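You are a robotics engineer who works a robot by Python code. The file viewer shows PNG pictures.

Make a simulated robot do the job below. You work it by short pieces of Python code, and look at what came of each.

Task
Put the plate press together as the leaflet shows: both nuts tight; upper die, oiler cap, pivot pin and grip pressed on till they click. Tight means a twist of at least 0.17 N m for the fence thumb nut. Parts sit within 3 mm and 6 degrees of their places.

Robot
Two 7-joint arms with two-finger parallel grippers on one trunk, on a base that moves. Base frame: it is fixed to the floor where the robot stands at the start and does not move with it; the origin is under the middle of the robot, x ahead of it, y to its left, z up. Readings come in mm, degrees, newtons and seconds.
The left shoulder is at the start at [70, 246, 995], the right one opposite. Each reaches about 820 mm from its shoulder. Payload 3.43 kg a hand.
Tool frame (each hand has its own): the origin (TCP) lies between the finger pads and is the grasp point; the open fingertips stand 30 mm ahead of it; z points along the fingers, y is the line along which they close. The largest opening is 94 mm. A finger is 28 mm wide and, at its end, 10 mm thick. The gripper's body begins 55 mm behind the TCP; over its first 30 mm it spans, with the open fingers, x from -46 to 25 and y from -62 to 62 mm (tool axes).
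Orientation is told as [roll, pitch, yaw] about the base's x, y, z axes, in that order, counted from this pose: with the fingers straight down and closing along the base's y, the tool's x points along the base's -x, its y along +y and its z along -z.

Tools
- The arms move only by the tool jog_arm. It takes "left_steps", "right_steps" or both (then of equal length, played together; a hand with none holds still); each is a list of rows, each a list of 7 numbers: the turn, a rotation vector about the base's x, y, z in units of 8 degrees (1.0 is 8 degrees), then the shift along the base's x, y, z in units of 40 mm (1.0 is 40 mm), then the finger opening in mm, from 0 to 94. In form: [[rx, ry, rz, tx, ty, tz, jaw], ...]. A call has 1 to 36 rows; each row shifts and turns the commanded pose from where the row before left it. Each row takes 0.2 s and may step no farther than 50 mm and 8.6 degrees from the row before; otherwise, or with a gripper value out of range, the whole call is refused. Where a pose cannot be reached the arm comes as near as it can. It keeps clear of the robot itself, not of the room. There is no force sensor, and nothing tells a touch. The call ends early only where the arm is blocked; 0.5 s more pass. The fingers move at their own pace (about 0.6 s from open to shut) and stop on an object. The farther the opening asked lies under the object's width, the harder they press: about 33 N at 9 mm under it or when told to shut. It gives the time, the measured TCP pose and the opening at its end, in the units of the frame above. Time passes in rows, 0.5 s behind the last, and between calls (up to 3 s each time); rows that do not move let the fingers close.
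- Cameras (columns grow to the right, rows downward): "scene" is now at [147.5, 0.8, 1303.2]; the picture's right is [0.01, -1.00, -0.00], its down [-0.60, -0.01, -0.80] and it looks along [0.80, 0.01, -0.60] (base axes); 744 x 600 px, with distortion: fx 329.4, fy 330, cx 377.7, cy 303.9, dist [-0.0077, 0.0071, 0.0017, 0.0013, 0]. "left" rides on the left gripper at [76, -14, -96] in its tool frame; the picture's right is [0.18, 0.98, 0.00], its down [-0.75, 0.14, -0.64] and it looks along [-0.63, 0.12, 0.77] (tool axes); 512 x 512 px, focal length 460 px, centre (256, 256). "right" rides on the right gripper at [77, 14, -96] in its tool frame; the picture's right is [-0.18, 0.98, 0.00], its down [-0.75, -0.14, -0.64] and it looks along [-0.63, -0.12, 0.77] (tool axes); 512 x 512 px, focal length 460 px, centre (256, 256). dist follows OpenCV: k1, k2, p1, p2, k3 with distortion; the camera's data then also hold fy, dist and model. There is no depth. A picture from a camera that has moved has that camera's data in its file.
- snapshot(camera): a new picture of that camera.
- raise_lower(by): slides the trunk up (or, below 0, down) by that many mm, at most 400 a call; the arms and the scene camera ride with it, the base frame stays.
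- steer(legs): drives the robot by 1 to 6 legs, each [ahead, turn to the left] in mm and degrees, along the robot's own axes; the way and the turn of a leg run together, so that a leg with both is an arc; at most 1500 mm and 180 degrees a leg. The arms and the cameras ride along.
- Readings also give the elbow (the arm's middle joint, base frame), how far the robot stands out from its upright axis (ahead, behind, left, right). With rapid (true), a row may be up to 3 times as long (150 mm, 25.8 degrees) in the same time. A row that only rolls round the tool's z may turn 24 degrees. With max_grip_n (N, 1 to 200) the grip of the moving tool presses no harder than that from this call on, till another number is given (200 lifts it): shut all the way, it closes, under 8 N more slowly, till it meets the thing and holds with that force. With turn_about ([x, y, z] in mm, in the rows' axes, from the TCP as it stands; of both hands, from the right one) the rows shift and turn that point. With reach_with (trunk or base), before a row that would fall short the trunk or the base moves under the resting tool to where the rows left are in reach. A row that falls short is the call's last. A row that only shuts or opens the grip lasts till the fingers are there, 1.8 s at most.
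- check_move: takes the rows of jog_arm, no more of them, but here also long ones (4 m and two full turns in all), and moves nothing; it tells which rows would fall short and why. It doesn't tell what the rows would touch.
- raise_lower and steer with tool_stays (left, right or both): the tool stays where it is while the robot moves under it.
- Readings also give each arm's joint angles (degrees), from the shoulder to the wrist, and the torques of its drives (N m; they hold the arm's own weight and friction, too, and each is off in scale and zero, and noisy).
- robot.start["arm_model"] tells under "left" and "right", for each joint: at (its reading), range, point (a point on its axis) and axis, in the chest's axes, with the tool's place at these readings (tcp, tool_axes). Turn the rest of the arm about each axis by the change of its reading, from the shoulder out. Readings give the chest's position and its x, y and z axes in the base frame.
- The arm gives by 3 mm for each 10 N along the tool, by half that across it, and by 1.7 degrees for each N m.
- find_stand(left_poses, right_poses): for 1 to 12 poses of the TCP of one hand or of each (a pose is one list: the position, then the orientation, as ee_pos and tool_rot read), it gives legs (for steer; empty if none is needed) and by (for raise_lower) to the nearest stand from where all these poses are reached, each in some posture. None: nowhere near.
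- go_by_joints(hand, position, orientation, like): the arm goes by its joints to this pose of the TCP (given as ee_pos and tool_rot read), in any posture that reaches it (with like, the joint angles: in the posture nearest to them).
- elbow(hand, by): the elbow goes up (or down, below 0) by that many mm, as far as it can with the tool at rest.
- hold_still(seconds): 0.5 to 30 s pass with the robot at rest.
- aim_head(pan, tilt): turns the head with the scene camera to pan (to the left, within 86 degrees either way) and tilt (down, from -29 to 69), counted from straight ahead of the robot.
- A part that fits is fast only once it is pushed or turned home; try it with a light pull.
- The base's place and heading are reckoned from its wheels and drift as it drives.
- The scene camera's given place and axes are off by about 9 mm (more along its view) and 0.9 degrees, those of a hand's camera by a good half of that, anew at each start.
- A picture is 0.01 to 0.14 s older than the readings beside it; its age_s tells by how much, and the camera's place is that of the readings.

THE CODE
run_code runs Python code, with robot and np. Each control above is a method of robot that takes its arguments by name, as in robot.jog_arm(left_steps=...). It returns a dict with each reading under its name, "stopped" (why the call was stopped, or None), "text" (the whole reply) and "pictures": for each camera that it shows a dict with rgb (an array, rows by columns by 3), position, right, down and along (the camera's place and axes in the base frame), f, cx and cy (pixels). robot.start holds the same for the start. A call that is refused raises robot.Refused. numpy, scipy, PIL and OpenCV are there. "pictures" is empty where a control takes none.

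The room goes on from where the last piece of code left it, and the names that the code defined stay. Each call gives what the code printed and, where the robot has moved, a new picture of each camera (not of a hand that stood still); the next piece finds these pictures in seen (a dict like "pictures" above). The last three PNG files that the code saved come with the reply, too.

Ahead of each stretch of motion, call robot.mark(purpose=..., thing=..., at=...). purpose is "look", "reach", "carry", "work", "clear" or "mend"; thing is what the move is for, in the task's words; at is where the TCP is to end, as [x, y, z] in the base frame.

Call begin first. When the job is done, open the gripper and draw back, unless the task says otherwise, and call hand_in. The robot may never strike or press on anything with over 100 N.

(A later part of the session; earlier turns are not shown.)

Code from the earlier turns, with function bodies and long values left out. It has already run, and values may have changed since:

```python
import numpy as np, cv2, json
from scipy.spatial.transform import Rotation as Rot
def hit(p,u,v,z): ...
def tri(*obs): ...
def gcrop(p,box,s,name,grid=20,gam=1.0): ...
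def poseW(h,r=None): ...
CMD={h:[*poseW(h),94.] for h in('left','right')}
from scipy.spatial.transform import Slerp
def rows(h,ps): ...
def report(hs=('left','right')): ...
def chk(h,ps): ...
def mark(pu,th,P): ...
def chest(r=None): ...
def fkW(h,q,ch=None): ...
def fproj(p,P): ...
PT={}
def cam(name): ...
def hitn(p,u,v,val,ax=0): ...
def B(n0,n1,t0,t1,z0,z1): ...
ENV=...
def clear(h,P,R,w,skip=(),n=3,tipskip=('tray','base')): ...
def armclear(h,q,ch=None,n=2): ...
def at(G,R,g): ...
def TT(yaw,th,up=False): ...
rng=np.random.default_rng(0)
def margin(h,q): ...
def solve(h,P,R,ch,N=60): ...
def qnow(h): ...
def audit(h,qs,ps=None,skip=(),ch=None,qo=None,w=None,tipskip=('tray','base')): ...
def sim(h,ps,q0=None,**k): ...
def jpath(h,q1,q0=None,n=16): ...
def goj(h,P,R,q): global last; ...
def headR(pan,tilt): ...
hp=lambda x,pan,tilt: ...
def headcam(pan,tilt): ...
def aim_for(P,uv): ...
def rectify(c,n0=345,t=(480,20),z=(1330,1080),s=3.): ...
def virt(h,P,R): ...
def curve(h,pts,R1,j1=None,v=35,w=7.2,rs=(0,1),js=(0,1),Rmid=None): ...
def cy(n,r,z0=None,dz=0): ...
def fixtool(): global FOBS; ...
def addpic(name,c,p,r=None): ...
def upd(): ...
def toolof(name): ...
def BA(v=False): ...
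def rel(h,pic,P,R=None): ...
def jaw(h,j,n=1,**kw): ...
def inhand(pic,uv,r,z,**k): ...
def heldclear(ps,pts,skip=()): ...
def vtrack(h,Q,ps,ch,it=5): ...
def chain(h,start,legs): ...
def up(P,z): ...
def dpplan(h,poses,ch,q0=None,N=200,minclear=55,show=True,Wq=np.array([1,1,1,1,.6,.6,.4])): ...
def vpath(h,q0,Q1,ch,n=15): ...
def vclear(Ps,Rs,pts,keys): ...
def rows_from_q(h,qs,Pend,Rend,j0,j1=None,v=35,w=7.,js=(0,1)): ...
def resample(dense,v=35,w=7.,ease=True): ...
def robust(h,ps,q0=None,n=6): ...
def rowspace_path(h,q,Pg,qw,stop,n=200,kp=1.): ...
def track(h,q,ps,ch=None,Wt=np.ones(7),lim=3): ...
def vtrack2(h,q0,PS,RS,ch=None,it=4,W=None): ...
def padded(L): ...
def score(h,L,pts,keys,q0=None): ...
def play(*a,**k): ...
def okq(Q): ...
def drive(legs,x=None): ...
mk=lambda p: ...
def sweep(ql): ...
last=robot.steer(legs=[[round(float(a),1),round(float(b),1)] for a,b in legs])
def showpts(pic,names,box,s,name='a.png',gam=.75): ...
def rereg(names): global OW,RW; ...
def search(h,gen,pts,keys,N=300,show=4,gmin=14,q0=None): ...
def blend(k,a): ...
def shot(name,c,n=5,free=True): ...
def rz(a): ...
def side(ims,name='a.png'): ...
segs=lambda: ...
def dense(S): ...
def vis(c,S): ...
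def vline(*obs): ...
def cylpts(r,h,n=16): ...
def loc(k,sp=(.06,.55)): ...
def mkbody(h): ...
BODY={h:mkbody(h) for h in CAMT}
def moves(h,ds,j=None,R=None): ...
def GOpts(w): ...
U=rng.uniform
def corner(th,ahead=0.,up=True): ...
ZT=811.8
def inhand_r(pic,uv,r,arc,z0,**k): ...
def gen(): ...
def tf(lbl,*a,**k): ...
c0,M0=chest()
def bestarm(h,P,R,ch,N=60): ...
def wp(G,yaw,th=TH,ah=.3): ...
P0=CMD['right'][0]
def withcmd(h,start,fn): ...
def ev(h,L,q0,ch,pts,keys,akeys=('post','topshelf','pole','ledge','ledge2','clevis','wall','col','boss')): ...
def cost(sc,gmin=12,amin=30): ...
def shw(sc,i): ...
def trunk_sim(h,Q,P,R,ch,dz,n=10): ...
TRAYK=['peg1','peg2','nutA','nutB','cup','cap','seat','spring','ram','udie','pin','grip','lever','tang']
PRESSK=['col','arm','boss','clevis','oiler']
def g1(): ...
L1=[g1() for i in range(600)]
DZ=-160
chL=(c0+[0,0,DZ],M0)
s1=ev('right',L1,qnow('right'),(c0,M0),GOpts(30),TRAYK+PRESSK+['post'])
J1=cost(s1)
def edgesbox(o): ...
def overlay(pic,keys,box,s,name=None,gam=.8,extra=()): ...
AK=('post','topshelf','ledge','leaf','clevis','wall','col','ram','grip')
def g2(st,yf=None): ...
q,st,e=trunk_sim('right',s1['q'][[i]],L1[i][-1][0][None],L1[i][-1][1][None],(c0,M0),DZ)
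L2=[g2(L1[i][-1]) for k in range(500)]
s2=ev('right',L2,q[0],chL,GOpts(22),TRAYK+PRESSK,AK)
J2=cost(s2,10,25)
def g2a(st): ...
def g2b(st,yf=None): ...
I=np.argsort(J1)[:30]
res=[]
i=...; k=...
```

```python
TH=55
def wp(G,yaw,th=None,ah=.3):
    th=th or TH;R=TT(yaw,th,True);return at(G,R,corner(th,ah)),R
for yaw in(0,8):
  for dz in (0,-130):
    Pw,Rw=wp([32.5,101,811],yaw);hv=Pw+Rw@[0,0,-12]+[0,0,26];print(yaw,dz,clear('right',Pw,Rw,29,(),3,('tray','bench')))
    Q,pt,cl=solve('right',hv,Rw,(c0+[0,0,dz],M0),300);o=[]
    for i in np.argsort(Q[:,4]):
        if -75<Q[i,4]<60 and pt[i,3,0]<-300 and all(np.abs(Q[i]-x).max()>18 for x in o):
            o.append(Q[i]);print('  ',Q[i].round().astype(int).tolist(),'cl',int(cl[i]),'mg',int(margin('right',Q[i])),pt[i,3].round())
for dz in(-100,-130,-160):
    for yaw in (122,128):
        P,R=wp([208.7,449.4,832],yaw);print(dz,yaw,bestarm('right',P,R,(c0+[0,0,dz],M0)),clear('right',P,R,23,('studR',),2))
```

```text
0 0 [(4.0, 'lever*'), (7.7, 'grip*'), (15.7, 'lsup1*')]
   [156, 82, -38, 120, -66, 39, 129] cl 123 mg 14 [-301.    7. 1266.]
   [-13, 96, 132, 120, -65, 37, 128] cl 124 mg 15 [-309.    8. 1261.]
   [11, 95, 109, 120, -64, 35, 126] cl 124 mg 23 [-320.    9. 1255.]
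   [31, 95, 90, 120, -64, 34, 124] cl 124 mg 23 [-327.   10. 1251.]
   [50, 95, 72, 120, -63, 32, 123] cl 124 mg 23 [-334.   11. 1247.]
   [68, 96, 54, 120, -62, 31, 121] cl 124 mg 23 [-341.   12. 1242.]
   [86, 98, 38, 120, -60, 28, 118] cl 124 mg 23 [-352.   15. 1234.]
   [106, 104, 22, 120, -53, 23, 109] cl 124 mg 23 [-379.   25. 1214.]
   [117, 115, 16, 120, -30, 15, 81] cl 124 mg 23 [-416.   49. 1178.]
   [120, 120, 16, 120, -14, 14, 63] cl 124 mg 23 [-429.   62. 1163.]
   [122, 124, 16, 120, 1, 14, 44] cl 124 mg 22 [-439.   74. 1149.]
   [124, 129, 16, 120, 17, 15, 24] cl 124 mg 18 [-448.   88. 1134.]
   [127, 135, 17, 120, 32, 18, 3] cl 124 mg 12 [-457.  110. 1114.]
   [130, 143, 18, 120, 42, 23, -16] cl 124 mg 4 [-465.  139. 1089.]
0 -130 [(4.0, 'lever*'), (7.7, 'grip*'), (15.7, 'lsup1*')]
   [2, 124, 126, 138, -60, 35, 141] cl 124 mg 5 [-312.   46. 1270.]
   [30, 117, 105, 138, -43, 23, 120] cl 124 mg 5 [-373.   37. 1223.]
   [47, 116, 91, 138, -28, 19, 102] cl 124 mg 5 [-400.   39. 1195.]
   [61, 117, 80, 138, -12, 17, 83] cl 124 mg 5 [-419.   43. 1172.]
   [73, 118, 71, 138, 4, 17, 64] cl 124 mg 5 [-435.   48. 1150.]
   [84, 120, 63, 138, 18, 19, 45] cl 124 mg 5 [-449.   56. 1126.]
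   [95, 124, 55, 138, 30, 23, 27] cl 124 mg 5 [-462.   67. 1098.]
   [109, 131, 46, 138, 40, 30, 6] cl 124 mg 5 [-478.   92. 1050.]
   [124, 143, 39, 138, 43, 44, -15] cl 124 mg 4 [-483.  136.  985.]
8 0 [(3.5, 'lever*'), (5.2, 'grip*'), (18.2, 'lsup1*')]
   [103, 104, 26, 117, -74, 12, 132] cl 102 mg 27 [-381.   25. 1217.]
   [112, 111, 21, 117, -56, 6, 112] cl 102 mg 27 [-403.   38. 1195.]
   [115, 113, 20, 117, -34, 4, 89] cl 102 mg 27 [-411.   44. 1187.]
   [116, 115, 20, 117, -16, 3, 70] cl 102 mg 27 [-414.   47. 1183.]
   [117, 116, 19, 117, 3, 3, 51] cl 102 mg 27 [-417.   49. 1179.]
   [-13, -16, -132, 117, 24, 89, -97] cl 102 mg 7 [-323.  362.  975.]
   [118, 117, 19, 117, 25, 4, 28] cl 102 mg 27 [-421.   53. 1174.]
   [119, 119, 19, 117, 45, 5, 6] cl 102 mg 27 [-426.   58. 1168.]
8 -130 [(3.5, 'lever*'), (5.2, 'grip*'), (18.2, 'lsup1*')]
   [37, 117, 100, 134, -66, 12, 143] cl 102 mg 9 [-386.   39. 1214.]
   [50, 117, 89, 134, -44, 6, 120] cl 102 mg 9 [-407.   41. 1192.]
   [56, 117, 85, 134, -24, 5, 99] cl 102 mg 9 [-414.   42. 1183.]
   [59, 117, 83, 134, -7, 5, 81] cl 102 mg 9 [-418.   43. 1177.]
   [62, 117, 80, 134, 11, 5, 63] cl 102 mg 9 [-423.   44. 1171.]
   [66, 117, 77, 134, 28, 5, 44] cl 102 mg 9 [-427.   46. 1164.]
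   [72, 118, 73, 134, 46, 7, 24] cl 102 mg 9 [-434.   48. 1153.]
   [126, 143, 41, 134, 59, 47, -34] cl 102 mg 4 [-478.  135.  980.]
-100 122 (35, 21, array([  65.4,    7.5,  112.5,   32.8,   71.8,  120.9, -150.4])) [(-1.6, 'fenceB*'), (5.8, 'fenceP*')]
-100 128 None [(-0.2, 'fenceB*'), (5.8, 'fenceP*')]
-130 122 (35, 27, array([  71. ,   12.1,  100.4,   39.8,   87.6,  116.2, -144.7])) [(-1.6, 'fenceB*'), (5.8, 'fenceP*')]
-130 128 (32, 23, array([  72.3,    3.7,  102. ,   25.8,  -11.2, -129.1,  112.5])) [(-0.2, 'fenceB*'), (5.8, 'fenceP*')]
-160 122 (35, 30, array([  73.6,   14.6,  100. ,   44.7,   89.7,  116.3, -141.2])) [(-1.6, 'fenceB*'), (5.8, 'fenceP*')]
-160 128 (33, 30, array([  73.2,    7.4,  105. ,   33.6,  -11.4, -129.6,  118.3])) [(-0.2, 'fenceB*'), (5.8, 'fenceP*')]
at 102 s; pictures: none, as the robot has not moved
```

```python
Pw,Rw=wp([32.5,101,811],2);hv=Pw+Rw@[0,0,-14]+[0,0,28]
Q,pt,cl=solve('right',hv,Rw,(c0,M0),400);qh=Q[np.argmin(np.abs(Q-[118,117,16,120,-25,13,76]).sum(1))];print(qh.round())
ps0=curve('right',[P0+[-12,0,18],[45,425,935]],TT(0,36,True),30,v=40);q1_=sim('right',ps0,skip=('studF','washF','fenceP'))
qs=jpath('right',qh,q1_);audit('right',qs,w=30)
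for q in qs[::2]:
    t,R,p=fkW('right',q);print(t.round(),(R[:,2]).round(2),p[3].round())
```

```text
[116. 116.  19. 120. -24.  12.  75.]
 arm [(114, 'clevis', 0), (138, 'arm', 0), (138, 'col', 0)] grip [(29.9, 'col*', 0), (39.0, 'fenceB*', 0), (40.3, 'clevis', 0), (44.7, 'ringP*', 0)] arms 269 jmargin 11 end q [111, 15, 39, 133, 13, 74, 112]
 arm [(62, 'post', 5), (66, 'topshelf', 5), (132, 'clevis', 3)] grip [(-9.3, 'grip*', 13), (2.0, 'col*', 4), (17.8, 'lever*', 14), (23.8, 'arm*', 3)] arms 291 jmargin 11 end q [116, 116, 19, 120, -24, 12, 75]
[ 45. 425. 935.] [ 0.6  0.  -0.8] [ -24.  202. 1337.]
[ 87. 382. 944.] [ 0.6  0.  -0.8] [ -54.  140. 1331.]
[115. 330. 950.] [ 0.7  0.1 -0.7] [ -97.   87. 1319.]
[127. 272. 951.] [ 0.7  0.1 -0.7] [-150.   45. 1302.]
[122. 215. 946.] [ 0.7  0.1 -0.7] [-210.   18. 1279.]
[101. 165. 934.] [ 0.8  0.1 -0.6] [-273.    7. 1253.]
[ 68. 126. 915.] [ 0.8  0.  -0.6] [-336.   13. 1224.]
[ 27. 104. 889.] [ 0.8  0.  -0.6] [-394.   35. 1194.]
at 102 s; pictures: none, as the robot has not moved
```

```python
for st,th,yw in(([45,350,935],36,0),([40,330,940],34,10),([30,330,950],30,10),([40,300,930],40,15)):
  for hvd in([-25,0,55],[-35,0,65]):
    hv=Pw+hvd
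    Q,pt,cl=solve('right',hv,Rw,(c0,M0),300);qh=Q[np.argmin(np.abs(Q-[112,117,24,126,-22,15,78]).sum(1))]
    ps0=curve('right',[P0+[-12,0,18],[62,420,915],st],TT(yw,th,True),30,v=42);print(st,hvd,len(ps0));q1_=sim('right',ps0,skip=('studF','washF','fenceP'))
    qs=jpath('right',qh,q1_);audit('right',qs,w=30)
```

```text
[45, 350, 935] [-25, 0, 55] 5
 arm [(118, 'clevis', 0), (123, 'post', 4), (134, 'topshelf', 4)] grip [(31.1, 'col*', 0), (43.3, 'fenceB*', 0), (44.2, 'clevis', 0), (49.8, 'ringP*', 0)] arms 271 jmargin 6 end q [117, 27, 27, 138, 5, 66, 112]
 arm [(62, 'post', 4), (65, 'topshelf', 4), (166, 'grip', 11)] grip [(8.4, 'grip*', 13), (33.2, 'lever*', 14), (39.1, 'col*', 4), (50.0, 'lsup1*', 15)] arms 366 jmargin 6 end q [106, 117, 28, 124, -23, 12, 76]
[45, 350, 935] [-35, 0, 65] 5
 arm [(118, 'clevis', 0), (123, 'post', 4), (134, 'topshelf', 4)] grip [(31.1, 'col*', 0), (43.3, 'fenceB*', 0), (44.2, 'clevis', 0), (49.8, 'ringP*', 0)] arms 271 jmargin 6 end q [117, 27, 27, 138, 5, 66, 112]
 arm [(61, 'post', 4), (64, 'topshelf', 4), (171, 'clevis', 1)] grip [(19.6, 'grip*', 13), (40.9, 'col*', 4), (43.9, 'lever*', 14), (60.3, 'lsup1*', 14)] arms 366 jmargin 6 end q [100, 119, 33, 127, -23, 11, 76]
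[40, 330, 940] [-25, 0, 55] 6
 arm [(97, 'post', 5), (115, 'clevis', 0), (116, 'topshelf', 5)] grip [(29.7, 'col*', 0), (40.0, 'fenceB*', 0), (41.0, 'clevis', 0), (46.7, 'ringP*', 0)] arms 272 jmargin 4 end q [123, 34, 20, 140, 3, 52, 106]
 arm [(66, 'post', 3), (72, 'topshelf', 3), (168, 'grip', 11)] grip [(13.6, 'grip*', 13), (33.7, 'lever*', 14), (50.0, 'lsup1*', 15), (52.8, 'col*', 4)] arms 368 jmargin 4 end q [106, 117, 28, 124, -24, 12, 77]
[40, 330, 940] [-35, 0, 65] 6
 arm [(97, 'post', 5), (115, 'clevis', 0), (116, 'topshelf', 5)] grip [(29.7, 'col*', 0), (40.0, 'fenceB*', 0), (41.0, 'clevis', 0), (46.7, 'ringP*', 0)] arms 272 jmargin 4 end q [123, 34, 20, 140, 3, 52, 106]
 arm [(65, 'post', 3), (71, 'topshelf', 3), (176, 'grip', 11)] grip [(24.7, 'grip*', 13), (44.6, 'lever*', 14), (53.3, 'col*', 5), (60.7, 'lsup1*', 14)] arms 368 jmargin 4 end q [100, 118, 34, 127, -26, 11, 80]
[30, 330, 950] [-25, 0, 55] 6
 UNREACHED 3.0 [5]
 arm [(105, 'post', 4), (114, 'clevis', 0), (127, 'topshelf', 4)] grip [(30.1, 'col*', 0), (39.6, 'clevis', 0), (40.9, 'fenceB*', 0), (47.6, 'ringP*', 0)] arms 273 jmargin 3 end q [127, 33, 20, 141, 13, 48, 104]
 arm [(69, 'post', 3), (76, 'topshelf', 4), (169, 'grip', 11)] grip [(14.6, 'grip*', 14), (34.9, 'lever*', 14), (49.7, 'col*', 5), (50.0, 'lsup1*', 15)] arms 368 jmargin 3 end q [105, 117, 28, 124, -25, 12, 78]
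[30, 330, 950] [-35, 0, 65] 6
 UNREACHED 3.0 [5]
 arm [(105, 'post', 4), (114, 'clevis', 0), (127, 'topshelf', 4)] grip [(30.1, 'col*', 0), (39.6, 'clevis', 0), (40.9, 'fenceB*', 0), (47.6, 'ringP*', 0)] arms 273 jmargin 3 end q [127, 33, 20, 141, 13, 48, 104]
 arm [(68, 'post', 3), (74, 'topshelf', 4), (177, 'grip', 11)] grip [(26.5, 'grip*', 14), (45.5, 'lever*', 14), (52.2, 'col*', 6), (62.2, 'lsup1*', 14)] arms 368 jmargin 3 end q [100, 119, 33, 127, -24, 11, 77]
[40, 300, 930] [-25, 0, 55] 6
 arm [(81, 'post', 5), (97, 'topshelf', 5), (121, 'clevis', 0)] grip [(31.1, 'col*', 0), (45.2, 'fenceB*', 0), (46.9, 'clevis', 0), (49.4, 'lever*', 2)] arms 275 jmargin 5 end q [124, 39, 11, 139, -18, 50, 113]
 arm [(67, 'post', 2), (74, 'topshelf', 3), (169, 'grip', 11)] grip [(15.7, 'grip*', 13), (32.0, 'lever*', 14), (48.7, 'lsup1*', 14), (58.9, 'cup*', 3)] arms 368 jmargin 5 end q [106, 117, 28, 124, -23, 11, 76]
[40, 300, 930] [-35, 0, 65] 6
 arm [(81, 'post', 5), (97, 'topshelf', 5), (121, 'clevis', 0)] grip [(31.1, 'col*', 0), (45.2, 'fenceB*', 0), (46.9, 'clevis', 0), (49.4, 'lever*', 2)] arms 275 jmargin 5 end q [124, 39, 11, 139, -18, 50, 113]
 arm [(67, 'post', 2), (73, 'topshelf', 3), (177, 'grip', 10)] grip [(26.4, 'grip*', 13), (38.9, 'lever*', 13), (57.4, 'cup*', 4), (57.7, 'lsup1*', 14)] arms 368 jmargin 5 end q [101, 119, 33, 127, -22, 11, 75]
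at 102 s; pictures: none, as the robot has not moved
```

```python
hv=Pw+[-38,0,68]
Q,pt,cl=solve('right',hv,Rw,(c0,M0),400);qh=Q[np.argmin(np.abs(Q-[100,119,33,127,-23,11,76]).sum(1))];print(qh.round())
ps0=curve('right',[P0+[-12,0,18],[68,415,910],[56,345,925]],TT(3,36,True),30,v=42);q1_=sim('right',ps0,skip=('studF','washF','fenceP'))
a,g=audit('right',jpath('right',qh,q1_),w=30)
t=robot.check_move(right_steps=rows('right',ps0))['text'];print(t)
if a>50 and g>15 and 'short' not in t:
    mark('clear','washer',ps0[-1][0]);play(right=ps0)
    a,g=audit('right',jpath('right',qh),w=30)
    if a>50 and g>15:
        mark('reach','washer',hv);goj('right',hv,Rw,qh);shot('R39','right');showpts('R39',['washerB','grip','spring','peg2'],(0,0,512,512),2)
```

```text
[ 99. 120.  34. 127. -22.  10.  75.]
 arm [(117, 'clevis', 0), (117, 'post', 4), (127, 'topshelf', 4)] grip [(29.3, 'col*', 0), (41.7, 'fenceB*', 0), (42.7, 'clevis', 0), (46.7, 'lever*', 2)] arms 273 jmargin 9 end q [116, 28, 26, 135, 3, 61, 111]
 arm [(61, 'post', 4), (63, 'topshelf', 4), (165, 'clevis', 0)] grip [(22.2, 'grip*', 13), (41.9, 'col*', 4), (43.1, 'lever*', 13), (51.3, 'tang*', 0)] arms 368 jmargin 9 end q [99, 120, 34, 127, -22, 10, 75]
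every row is in reach
["right joints allow a turn about the tool's z of: [160.0, -110.0]"]
right P [ 54.6 345.1 923.2] err [-1.4  0.1 -1.8] rot err [0.2 0.2 0. ] jaw 29.5 elbow [ -62.9  130.8 1342.8] q [116.1, 28.8, 25.8, 135.9, 2.9, 61.1, 111.0]
 arm [(61, 'post', 4), (63, 'topshelf', 4), (166, 'clevis', 0)] grip [(21.1, 'grip*', 13), (41.0, 'lever*', 13), (42.0, 'col*', 4), (49.8, 'tang*', 0)] arms 368 jmargin 8 end q [99, 120, 34, 127, -22, 10, 75]
right P [-21.3 101.1 907.1] err [ 0.4  0.7 -0.1] rot err [ 0.1  0.2 -0.1] jaw 29.5 elbow [-445.4   62.8 1212.9] q [97.1, 119.4, 36.3, 128.0, -21.7, 10.7, 76.0]
at 106 s; pictures: scene, right, a.png
```

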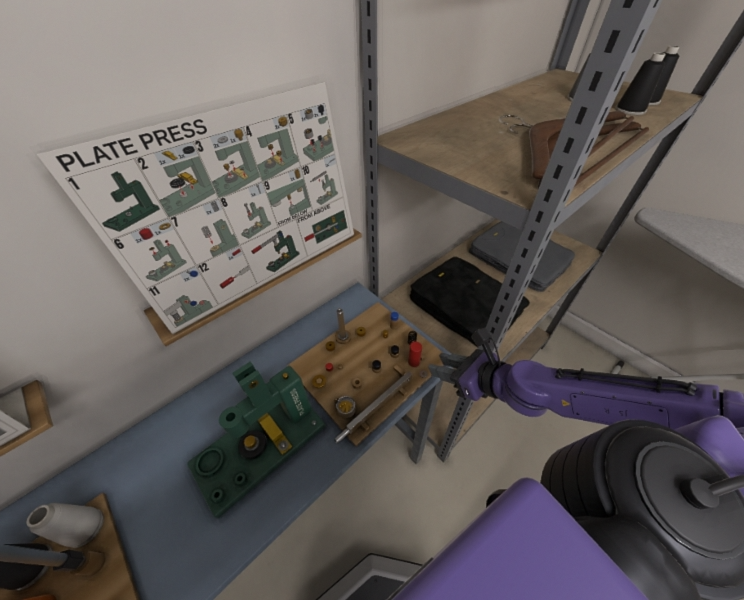

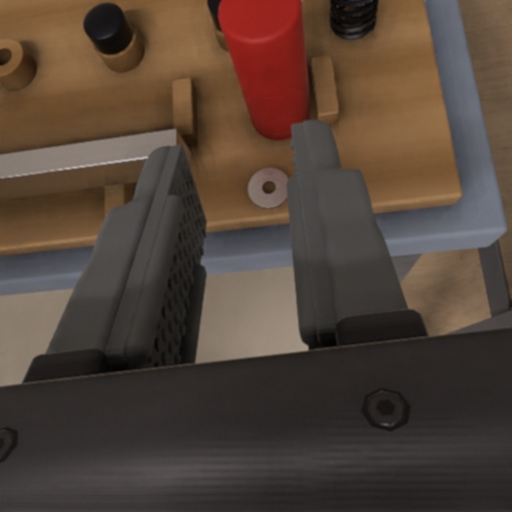

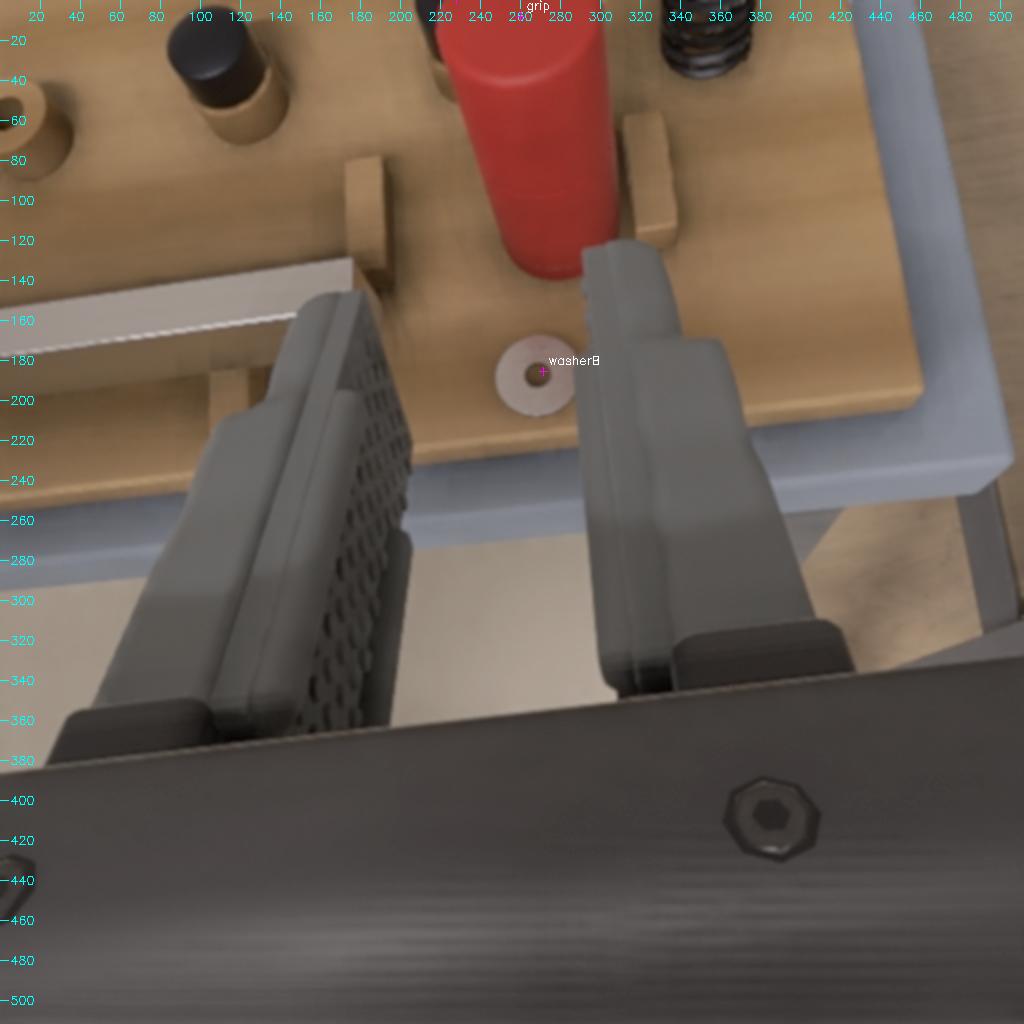

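```python
c=cam('R39');C,r_=tf('wB',c,hit(c,268.5,187.5,813.5),10.15,arc=(-60,240));print(toolof('R39')[0])
tf('grip',c,PT['grip'],15.5,arc=(110,250));tf('peg1',c,PT['peg1'],10.7)
PT['washerB']=C.copy()
Pw,Rw=wp([C[0],C[1],ZT+4],2)
Pc=Pw+np.array([0,0,0]);ps=curve('right',[Pw+[-8,0,22],Pc],Rw,29,v=30)
print(len(ps));sim('right',ps);chk('right',ps)
```

```text
wB [ 31.7 102.3 813.5] 10.07 0.01 [268.4 187.1]
[-21.5 100.2 907.2]
grip [ 72.8  93.8 879.8] 15.77 0.1 [258.5   4.5]
peg1 [123.2 176.2 835.2] 10.76 0.1 [102.9  20.5]
4
 arm [(115, 'post', 3), (155, 'grip', 3), (156, 'bench', 3)] grip [(3.6, 'lever*', 3), (7.5, 'grip*', 3), (16.4, 'lsup1*', 3), (17.3, 'bench*', 3)] arms 368 jmargin 20 end q [127, 117, 7, 115, -28, 12, 78]
every row is in reach
at 106 s; pictures: scene
```

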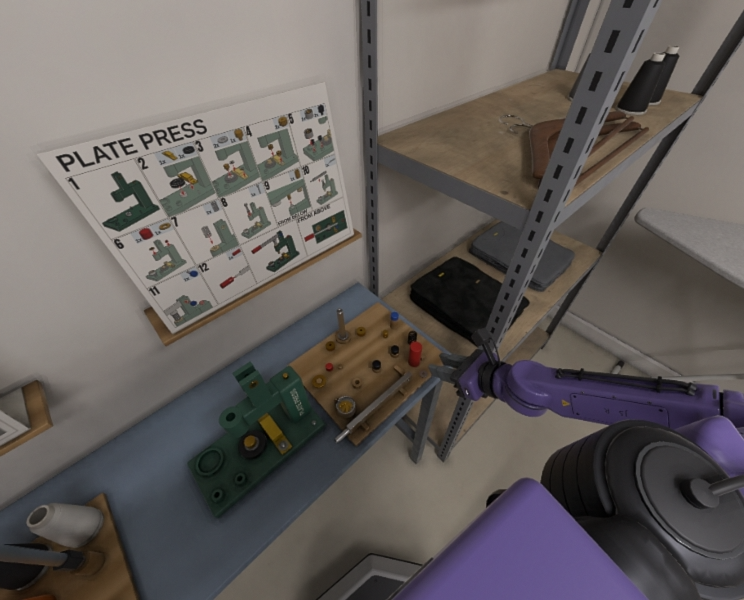

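```python
print(hit(c,176,129,843),hit(c,0,154,843),hit(c,0,178,843),hit(c,148,157,843))
mark('reach','washer',Pc);play(right=ps)
shot('R40','right');c=cam('R40');P,R=toolof('R40');print(P,Pc)
C,r_=tf('wB',c,PT['washerB'],10.15,arc=(-60,240));print('corner',P+R@corner(55,.3))
gcrop(c,(130,90,380,340),4,'b.png',10,.7)
```

```text
[ 51.3 137.3 843. ] [ 52.1 221.1 843. ] [ 40.  220.1 843. ] [ 39.9 150.1 843. ]
["right joints allow a turn about the tool's z of: [200.0, -300.0]"]
right P [ 15.9 102.1 843.2] err [ 0.4  0.4 -0.8] rot err [ 0.1  0.1 -0.1] jaw 29.5 elbow [-408.3   55.3 1150.9] q [127.7, 117.1, 6.7, 114.6, -27.4, 11.7, 77.2]
[ 15.7 101.2 843.5] [ 15.5 101.7 844. ]
wB [ 31.5 101.9 813.5] 10.13 0.02 [255.2 216.6]
corner [ 31.8 101.8 815.3]
at 108 s; pictures: scene, right, b.png
```

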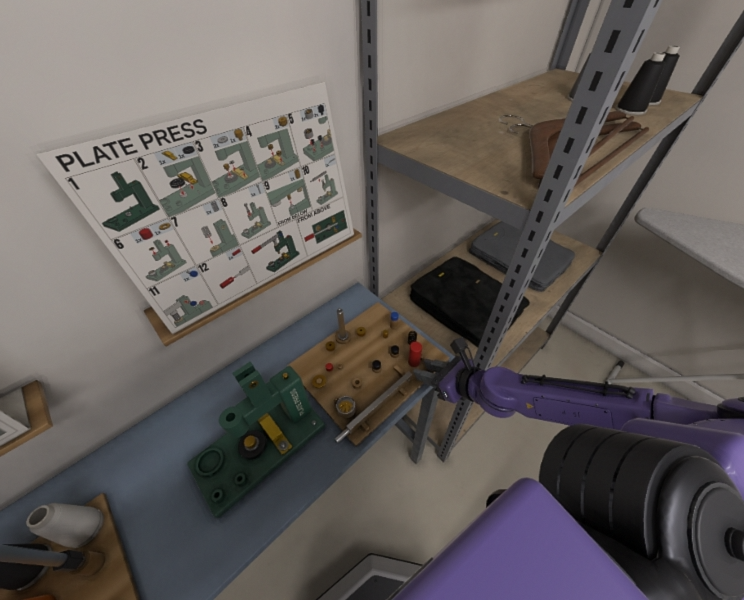

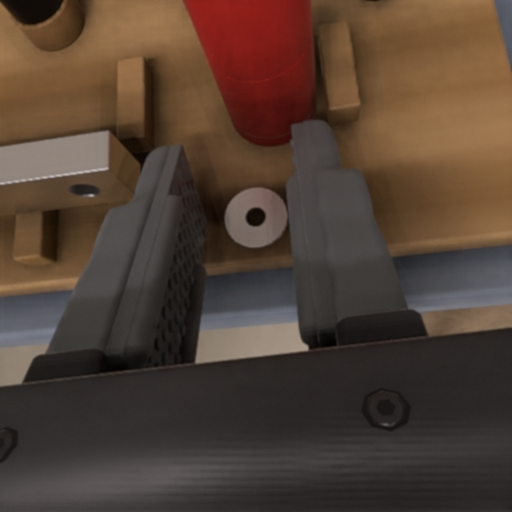

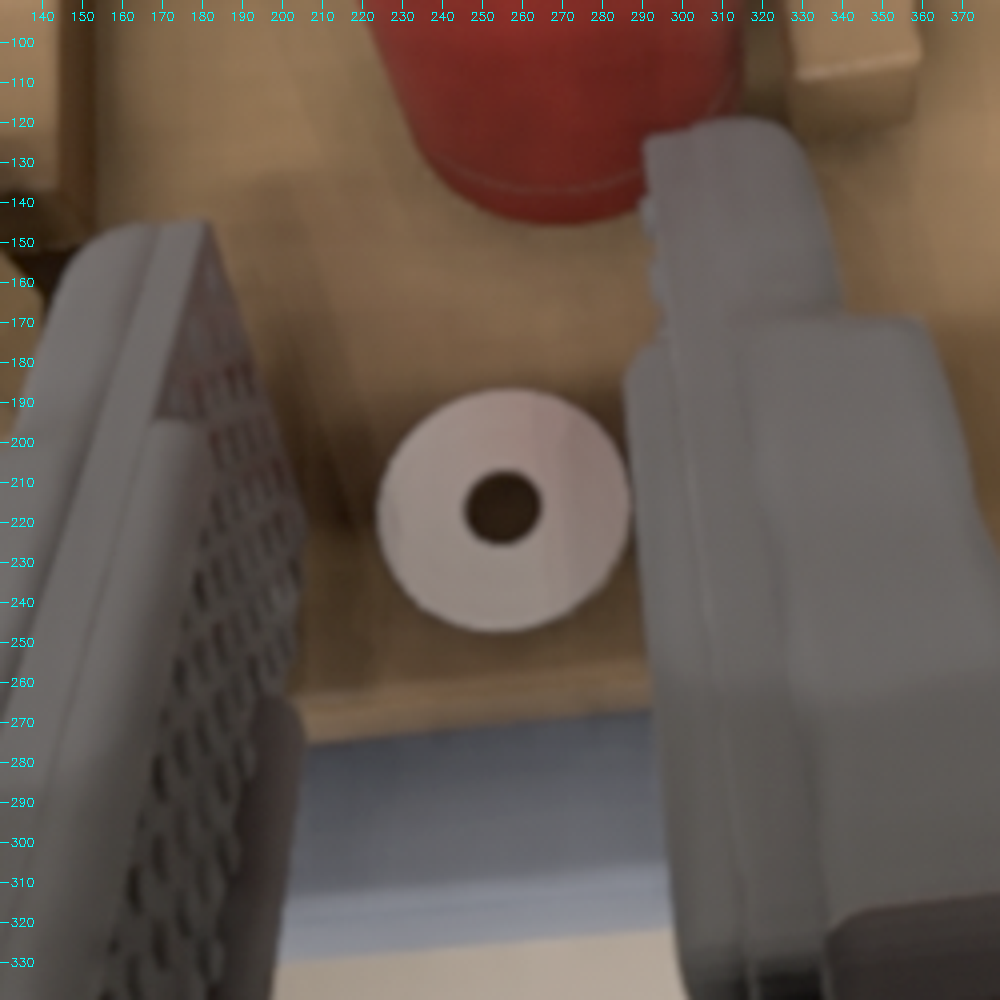

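```python
ps=moves('right',[(.3,.1,-3),(.3,.1,-4.8)],j=26)
mark('reach','washer',ps[-1][0]);play(right=ps);jaw('right',0)
shot('R41','right',free=False);c=cam('R41');P,R=toolof('R41');print(P)
C,r_=tf('wB',c,PT['washerB'],10.15,arc=(-5,185));print('in hand',R.T@(C-P))
gcrop(c,(180,140,330,290),6,'b.png',10,.7)
```

```text
["right joints allow a turn about the tool's z of: [200.0, -300.0]"]
right P [ 15.8 104.  840.9] err [-0.   2.2  1.7] rot err [ 0.1  0.  -0.1] jaw 26.4 elbow [-411.4   59.7 1144.4] q [128.9, 118.1, 5.7, 114.0, -28.0, 11.3, 76.8]
["right joints allow a turn about the tool's z of: [200.0, -300.0]"]
right P [ 15.5 103.7 840.8] err [-0.3  1.8  1.6] rot err [-0.  -0.6 -0.2] jaw 18.9 elbow [-413.8   60.5 1141.9] q [128.9, 118.9, 5.9, 113.8, -28.4, 10.7, 76.7]
[ 15.6 102.4 840.2]
wB [ 31.7 104.3 813.5] 8.94 0.11 [249.6 213.8]
in hand [-12.9  -1.4  28.5]
at 109 s; pictures: scene, right, b.png
```

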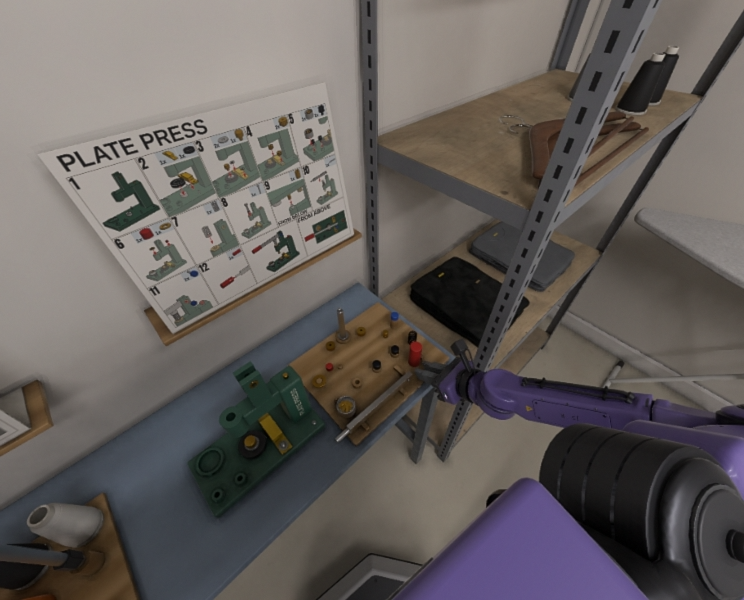

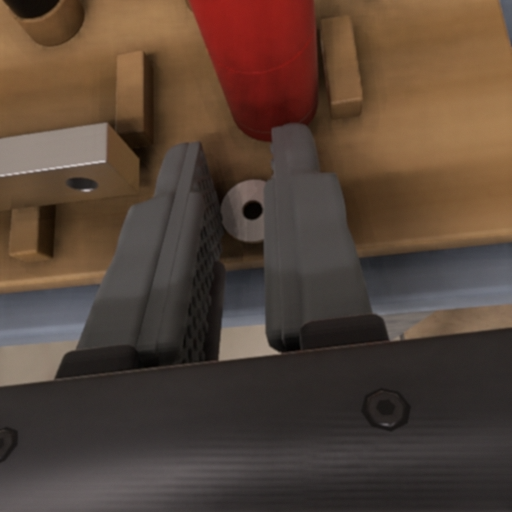

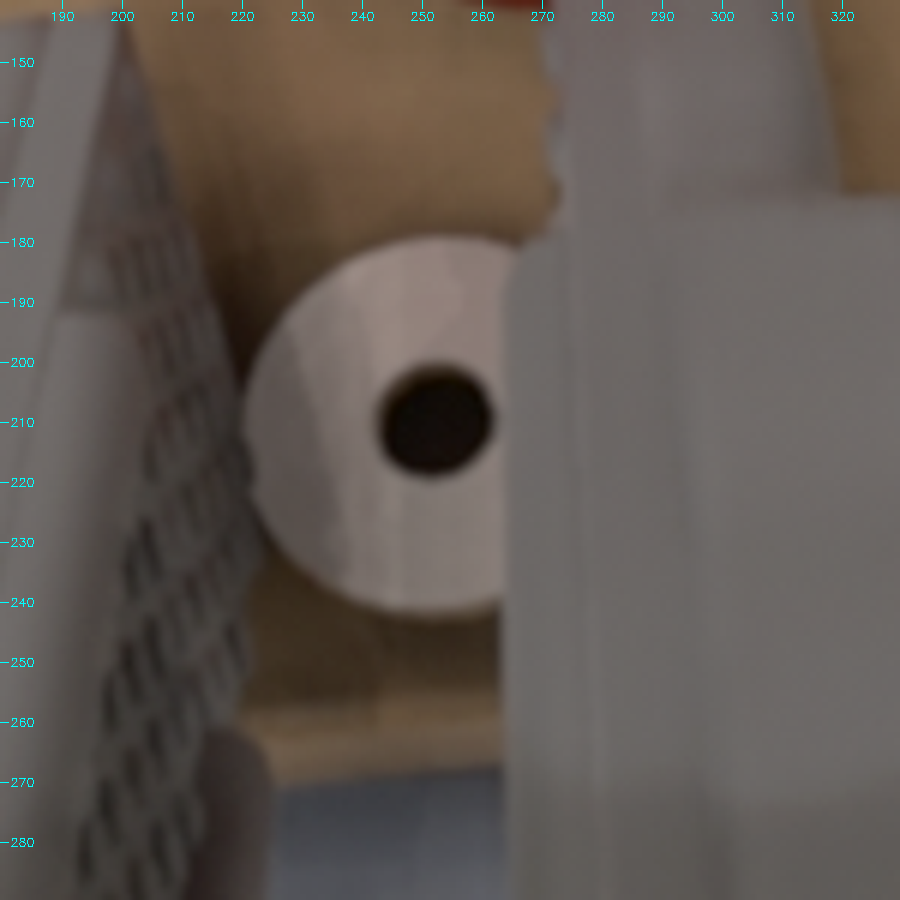

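```python
C,r_=tf('wB',c,hit(c,252.3,210.3,813.5),10.15,arc=(-15,195));hw=R.T@(C-P);print('in hand',hw)
tf('hole',c,C,3.15,rad=1.5)
ENV['lever']=B(39.5,52.5,137,366,822,843.5)
st=tuple(CMD['right'])
La=[g2a(st) for k in range(400)];sa=ev('right',La,qnow('right'),(c0,M0),GOpts(22),TRAYK+PRESSK+['post'],AK);Ja=cost(sa,7,50)
for k in np.argsort(Ja)[:8]:
    q,s_,e=trunk_sim('right',sa['q'][[k]],La[k][-1][0][None],La[k][-1][1][None],(c0,M0),-150)
    Lb=[g2b(La[k][-1]) for j in range(60)];sb=ev('right',Lb,q[0],(c0+[0,0,-150],M0),GOpts(22),TRAYK+PRESSK,AK);Jb=cost(sb,12,25);j=Jb.argmin()
    print(k,round(Ja[k]),shw(sa,k),La[k][-1][0].round(),'\n    ',round(Jb[j]),shw(sb,j))
```

```text
wB [ 33.  103.3 813.5] 10.39 0.02 [252.2 209.7]
in hand [-12.2  -0.4  29.5]
hole [ 33.  103.4 813.5] 3.17 0.1 [251.9 209.6]
339 12 {'err': 0, 'mg': 24, 'step': 11, 'arm': 50, 'grip': 10, 'n': 12, 'body': 0, 'q': [89, 74, 57, 108, -19, -37, 93]} [ 92. 271. 946.] 
     24 {'err': 0, 'mg': 34, 'step': 14, 'arm': 10, 'grip': 11, 'n': 10, 'body': 0, 'q': [86, 11, 69, 41, 13, -112, 104]}
82 12 {'err': 0, 'mg': 16, 'step': 14, 'arm': 60, 'grip': 15, 'n': 11, 'body': 0, 'q': [68, 72, 76, 105, -25, -35, 95]} [ 97. 281. 915.] 
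     21 {'err': 0, 'mg': 27, 'step': 14, 'arm': 10, 'grip': 14, 'n': 10, 'body': 0, 'q': [80, 10, 83, 36, 4, -120, 110]}
397 13 {'err': 0, 'mg': 21, 'step': 13, 'arm': 52, 'grip': 10, 'n': 13, 'body': 0, 'q': [84, 71, 60, 105, -17, -33, 92]} [110. 273. 930.] 
     24 {'err': 0, 'mg': 34, 'step': 13, 'arm': 10, 'grip': 10, 'n': 10, 'body': 0, 'q': [85, 12, 71, 42, 11, -111, 104]}
6 14 {'err': 0, 'mg': 26, 'step': 12, 'arm': 48, 'grip': 12, 'n': 12, 'body': 0, 'q': [116, 68, 24, 108, 8, -35, 72]} [ 89. 245. 946.] 
     36 {'err': 1, 'mg': 28, 'step': 21, 'arm': 9, 'grip': 9, 'n': 10, 'body': 0, 'q': [93, 8, 48, 42, 32, -108, 96]}
365 14 {'err': 0, 'mg': 21, 'step': 14, 'arm': 54, 'grip': 16, 'n': 13, 'body': 0, 'q': [98, 69, 41, 108, -4, -30, 77]} [ 86. 279. 924.] 
     29 {'err': 0, 'mg': 32, 'step': 18, 'arm': 10, 'grip': 11, 'n': 11, 'body': 0, 'q': [90, 9, 56, 41, 24, -110, 99]}
97 14 {'err': 0, 'mg': 23, 'step': 11, 'arm': 48, 'grip': 13, 'n': 13, 'body': 0, 'q': [91, 72, 56, 105, -16, -38, 93]} [109. 265. 951.] 
     24 {'err': 0, 'mg': 17, 'step': 15, 'arm': 8, 'grip': 13, 'n': 10, 'body': 0, 'q': [85, 9, 68, 37, 16, -116, 104]}
301 14 {'err': 0, 'mg': 21, 'step': 11, 'arm': 49, 'grip': 13, 'n': 14, 'body': 0, 'q': [90, 62, 50, 100, -3, -30, 80]} [130. 291. 917.] 
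     18 {'err': 0, 'mg': 27, 'step': 13, 'arm': 13, 'grip': 15, 'n': 10, 'body': 0, 'q': [87, 6, 60, 35, 24, -117, 102]}
78 15 {'err': 0, 'mg': 12, 'step': 16, 'arm': 54, 'grip': 15, 'n': 12, 'body': 0, 'q': [51, 67, 104, 100, -40, -45, 115]} [147. 279. 947.] 
     19 {'err': 0, 'mg': 30, 'step': 12, 'arm': 13, 'grip': 13, 'n': 10, 'body': 0, 'q': [74, 9, 102, 36, -10, -126, 117]}
at 109 s; pictures: none, as the robot has not moved
```

```python
ps=[(st[0]+[0,0,7],st[1],0)]+La[82]
sim('right',ps,w=20);robust('right',ps,n=4)
t=robot.check_move(right_steps=rows('right',ps))['text'];print(t)
if 'short' not in t:
    mark('carry','washer',ps[-1][0]);play(right=ps);shot('R42','right')
    c=cam('R42');P,R=toolof('R42');tf('wB',c,P+R@hw,10.3,arc=(70,260));print(P+R@hw,fproj(c,P+R@hw))
```

```text
arm [(61, 'post', 11), (70, 'topshelf', 11), (94, 'grip', 11)] grip [(6.7, 'grip*', 0), (11.7, 'lever*', 0), (19.5, 'bench*', 0), (20.6, 'lsup1*', 0)] arms 368 jmargin 16 end q [65, 72, 80, 106, -28, -36, 98]
   [64, 72, 81, 106, -29, -36, 99] err 0.1 step 15 (62, 'post')
   [66, 72, 79, 106, -28, -36, 98] err 0.1 step 14 (61, 'post')
   [60, 73, 86, 106, -31, -37, 100] err 0.0 step 14 (64, 'post')
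   [62, 72, 84, 106, -30, -37, 100] err 0.1 step 14 (63, 'post')
every row is in reach
["right joints allow a turn about the tool's z of: [140.0, -290.0]"]
right P [ 97.3 283.8 914.7] err [0.6 2.5 0.2] rot err [ 0.4  0.1 -0.3] jaw 18.9 elbow [-222.6   18.7 1198.5] q [64.9, 72.2, 80.0, 105.7, -27.8, -35.8, 98.0]
wB [103.8 297.9 887.6] 10.35 0.13 [252.4 209.2]
[103.7 297.8 887.6] [[252.2 209.7]]
at 112 s; pictures: scene, right
```

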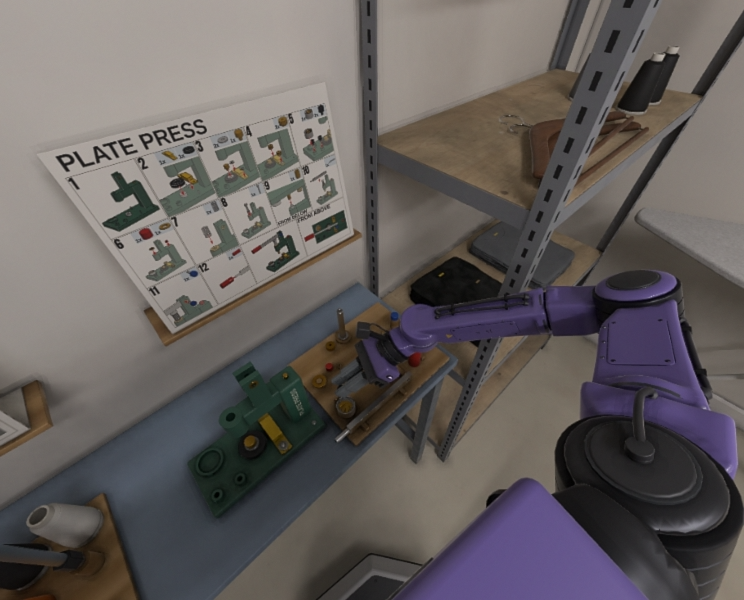

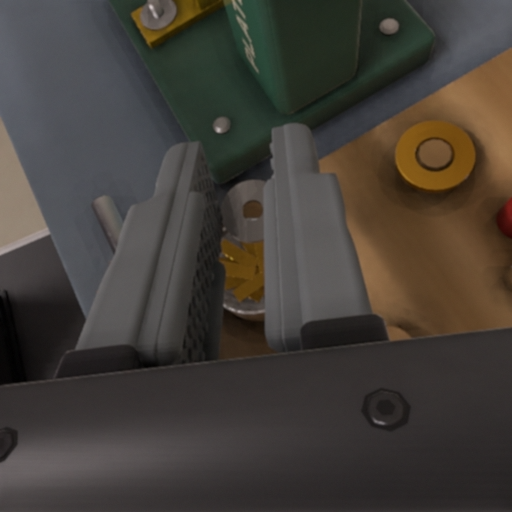

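```python
for h in('left','right'):
    P,R,j=CMD[h];q=qnow(h);print(h,q.round(),P.round())
    for k in range(1,4):
        q2,s_,e=trunk_sim(h,qnow(h)[None],P[None],R[None],(c0,M0),-50*k);ch=(c0+[0,0,-50*k],M0);print('  ',q2.round(),e.round(),armclear(h,q2[0],ch),fkW(h,q2[0],ch)[2][3].round())
print(last['text'])
```

```text
left [ 98. 116.  36. 114.  16. -67.  63.] [ 35. 835. 975.]
   [[ 92. 122.  48. 121.  12. -66.  71.]] [0.] [(92, 'tpins'), (128, 'ttray')] [-307. 1059. 1181.]
   [[ 88. 127.  59. 127.  11. -67.  79.]] [0.] [(92, 'tpins'), (128, 'ttray')] [-330. 1051. 1146.]
   [[ 86. 132.  69. 132.  12. -68.  88.]] [0.] [(92, 'tpins'), (128, 'ttray')] [-348. 1042. 1108.]
right [ 65.  72.  80. 106. -28. -36.  98.] [ 97. 281. 915.]
   [[ 71.  76.  80. 111. -32. -39. 108.]] [0.] [(65, 'post'), (80, 'topshelf')] [-239.   13. 1170.]
   [[ 77.  80.  81. 116. -35. -43. 118.]] [0.] [(69, 'post'), (94, 'grip')] [-254.    9. 1134.]
   [[ 83.  83.  83. 119. -35. -49. 127.]] [0.] [(72, 'post'), (94, 'grip')] [-265.    8. 1095.]
time: 112.2
left_ee_pos: [1215.0, 764.8, 975.5]
left_tool_rot: [0.3, 85.8, 81.0]
left_grip_width: 93.8
left_joint angles: [98.3, 116.3, 35.8, 114.4, 15.7, -66.7, 62.7]
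left_joint torques: [1.19, -1.44, 5.92, 2.81, 0.7, -0.43, 0.04]
left_elbow: [1066.1, 1127.2, 1211.8]
right_ee_pos: [982.0, 262.8, 914.7]
right_tool_rot: [-0.4, 55.3, -144.9]
right_grip_width: 18.9
right_joint angles: [64.9, 72.2, 80.0, 105.7, -27.8, -35.8, 98.0]
right_joint torques: [7.94, 1.94, 11.13, 1.92, 0.3, 0.2, 0.03]
right_elbow: [571.0, 202.0, 1198.5]
right joints allow a turn about the tool's z of: [140.0, -290.0]
trunk travel left (down, up): [-835.0, 5.0]
robot x, y, heading: [764.7, 709.2, -39.8]
stands out: [490.0, 272.0, 582.0, 581.0]
chest position: [766.2, 708.0, 1253.0]
chest axes: [[0.7677, -0.6408, 0.0001], [0.6408, 0.7677, 0.0], [-0.0001, 0.0, 1.0]]
head pan, tilt: [-34.7, 48.9]
at 112 s; pictures: none, as the robot has not moved
```

```python
mark('carry','washer',CMD['right'][0])
last=robot.raise_lower(by=-150,tool_stays='both');print(last['stopped']);report(['left','right'])
for h in('left','right'):print(h,poseW(h)[0]-CMD[h][0])
chL=chest();print(chL[0])
```

```text
None
left P [ 36.9 833.9 975.8] err [ 1.9 -1.1  0.8] rot err [ 0.2  0.1 -0.1] jaw 93.8 elbow [-345.1 1041.1 1104.2] q [86.9, 131.6, 68.5, 132.0, 10.8, -67.5, 88.7]
right P [ 97.3 283.  914.8] err [0.6 1.8 0.3] rot err [0.3 0.1 0.3] jaw 18.9 elbow [-264.2    6.9 1096. ] q [83.5, 82.8, 82.5, 119.3, -34.9, -48.6, 127.0]
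left [ 1.9 -1.1  0.8]
right [0.6 1.8 0.3]
[-318.4  552.  1105.8]
at 115 s; pictures: scene
```

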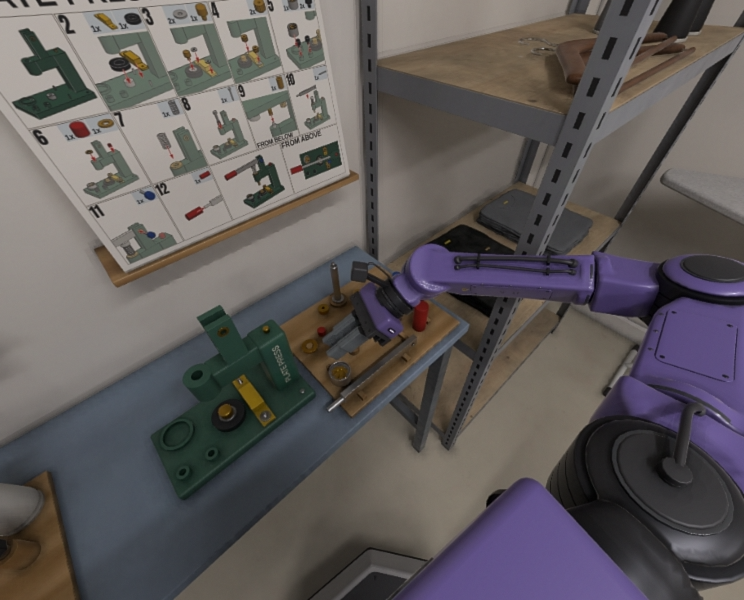

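```python
def cem(h,mk,x0,sd,pts,keys,akeys,q0=None,ch=None,gmin=15,amin=25,N=150,it=6,extra=None):
    x0=np.array(x0,float);sd=np.array(sd,float);best=(1e9,);q0=qnow(h) if q0 is None else q0;ch=ch or chest()
    for k in range(it):
        X=x0+sd*rng.normal(size=(N,len(x0)));X[0]=best[1] if k else x0;L=[mk(x) for x in X];sc=ev(h,L,q0,ch,pts,keys,akeys);J=cost(sc,gmin,amin)+(0 if extra is None else extra(sc,X,L));I=np.argsort(J)
        if J[I[0]]<=best[0]:best=(J[I[0]],X[I[0]],L[I[0]],shw(sc,I[0]))
        E=X[I[:N//8]];x0=E.mean(0);sd=.7*E.std(0)+.3*sd
    print(round(best[0],1),best[1].round(1).tolist(),best[3]);return best[2]
def wpath(h,W,j=None,v=40,w=7.2):
    "smooth path through poses W=[(P,R)], position and turn keyed together"
    from scipy.interpolate import PchipInterpolator
    from scipy.spatial.transform import RotationSpline
    P0,R0,j0=CMD[h];Ps=np.array([P0]+[p[0] for p in W]);Rs=Rot.from_matrix(np.array([R0]+[p[1] for p in W]));js=[j0]+[(p[2] if len(p)>2 else (j0 if j is None else j)) for p in W]
    d=np.r_[0,np.cumsum(np.maximum(np.linalg.norm(np.diff(Ps,axis=0),axis=1)/v,np.degrees((Rs[1:]*Rs[:-1].inv()).magnitude())/w)+1e-3)]
    f=PchipInterpolator(d,Ps);sl=Slerp(d,Rs);u=np.linspace(0,d[-1],200);Pu=f(u);Ru=sl(u)
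    cs=np.r_[0,np.cumsum(np.maximum(np.linalg.norm(np.diff(Pu,axis=0),axis=1)/v,np.degrees((Ru[1:]*Ru[:-1].inv()).magnitude())/w))]
    n=max(1,int(np.ceil(cs[-1])));s=np.arange(1,n+1)/n
    if n>=3: s=np.r_[s[:-1],1-.35/n,1]
    uu=np.minimum(np.interp(s*cs[-1],cs,u),d[-1]);RR=sl(uu).as_matrix();return [(f(x),r,float(np.interp(x,d,js))) for x,r in zip(uu,RR)]
YR=127;Rr=TT(YR,55,True);Ph=np.array([208.7,449.4,846])-Rr@hw
def mk(x): return wpath('right',[wp(x[0:3],x[3],x[4]),wp(x[5:8],x[8],x[9]),wp(x[10:13],x[13],x[14]),(Ph,Rr)],0,v=35)
def GO2(h,w): return np.vstack([GOpts(w),BODY[h][BODY[h][:,0]>30][::3]])
print(len(BODY['right']),len(GO2('right',20)))
ps=cem('right',mk,[165,330,885,85,57, 212,385,872,105,57, 220,425,860,118,56],[15,15,12,7,5, 10,15,10,5,5, 6,10,6,4,3],GO2('right',20),['nutA','cap','seat','ram','pin','cup']+PRESSK,AK,gmin=18,amin=28)
sim('right',ps,w=20,skip=('studR','fenceP'));heldclear(ps,cylpts(hw,Rr.T@[0,0,1],10,-2,0) if False else np.array([hw]));chk('right',ps)
```

```text
1315 218
25.5 [194.0, 313.6, 887.8, 87.1, 54.7, 231.9, 371.1, 869.3, 103.8, 60.1, 224.3, 429.4, 863.5, 116.5, 59.6] {'err': 0, 'mg': 32, 'step': 13, 'arm': 15, 'grip': 15, 'n': 10, 'body': 0, 'q': [80, 9, 86, 36, 2, -121, 111]}
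 arm [(15, 'ledge', 7), (15, 'ram', 4), (34, 'wall', 9)] grip [(6.8, 'fenceB*', 9), (13.9, 'ram', 4), (14.7, 'col', 9), (17.3, 'col*', 3)] arms 368 jmargin 32 end q [80, 9, 86, 36, 2, -121, 111]
 held [(9.0, 'studR', 9), (20.3, 'fenceP', 9), (21.2, 'fenceB', 9), (24.9, 'base', 9)]
every row is in reach
at 115 s; pictures: scene
```

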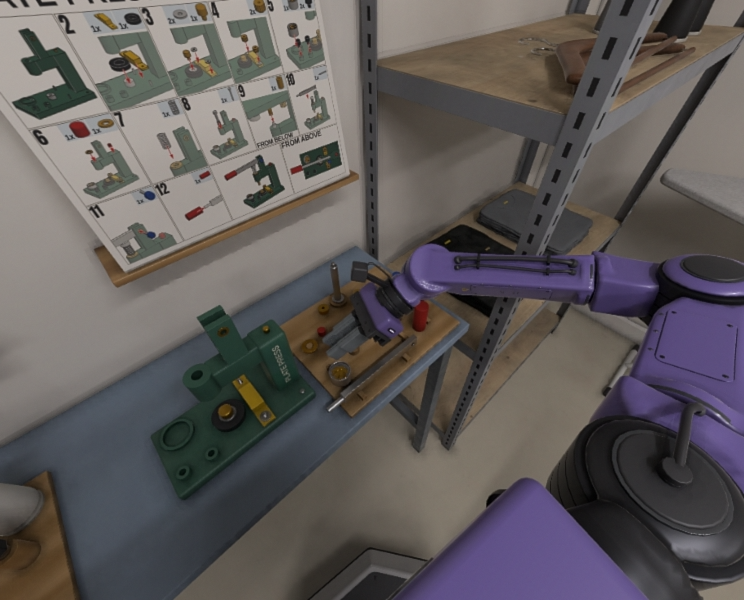

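```python
mark('carry','washer',ps[-1][0]);play(right=ps);shot('R43','right');shot('L43','left');shot('S43','scene')
showpts('R43',['studR','studRb','studF','bolt','ldieP','cupring'],(0,0,512,512),2,'a.png')
gcrop(cam('L43'),(180,20,380,160),5,'b.png',20,.7)
```

```text
["right joints allow a turn about the tool's z of: [70.0, -310.0]"]
right P [218.9 438.3 873.8] err [-0.4  2.4  0.9] rot err [0.1 0.2 0. ] jaw 18.9 elbow [  -6.6  234.7 1050.4] q [79.6, 9.2, 85.6, 35.9, 2.2, -121.1, 111.1]
at 118 s; pictures: scene, right, a.png, b.png
```

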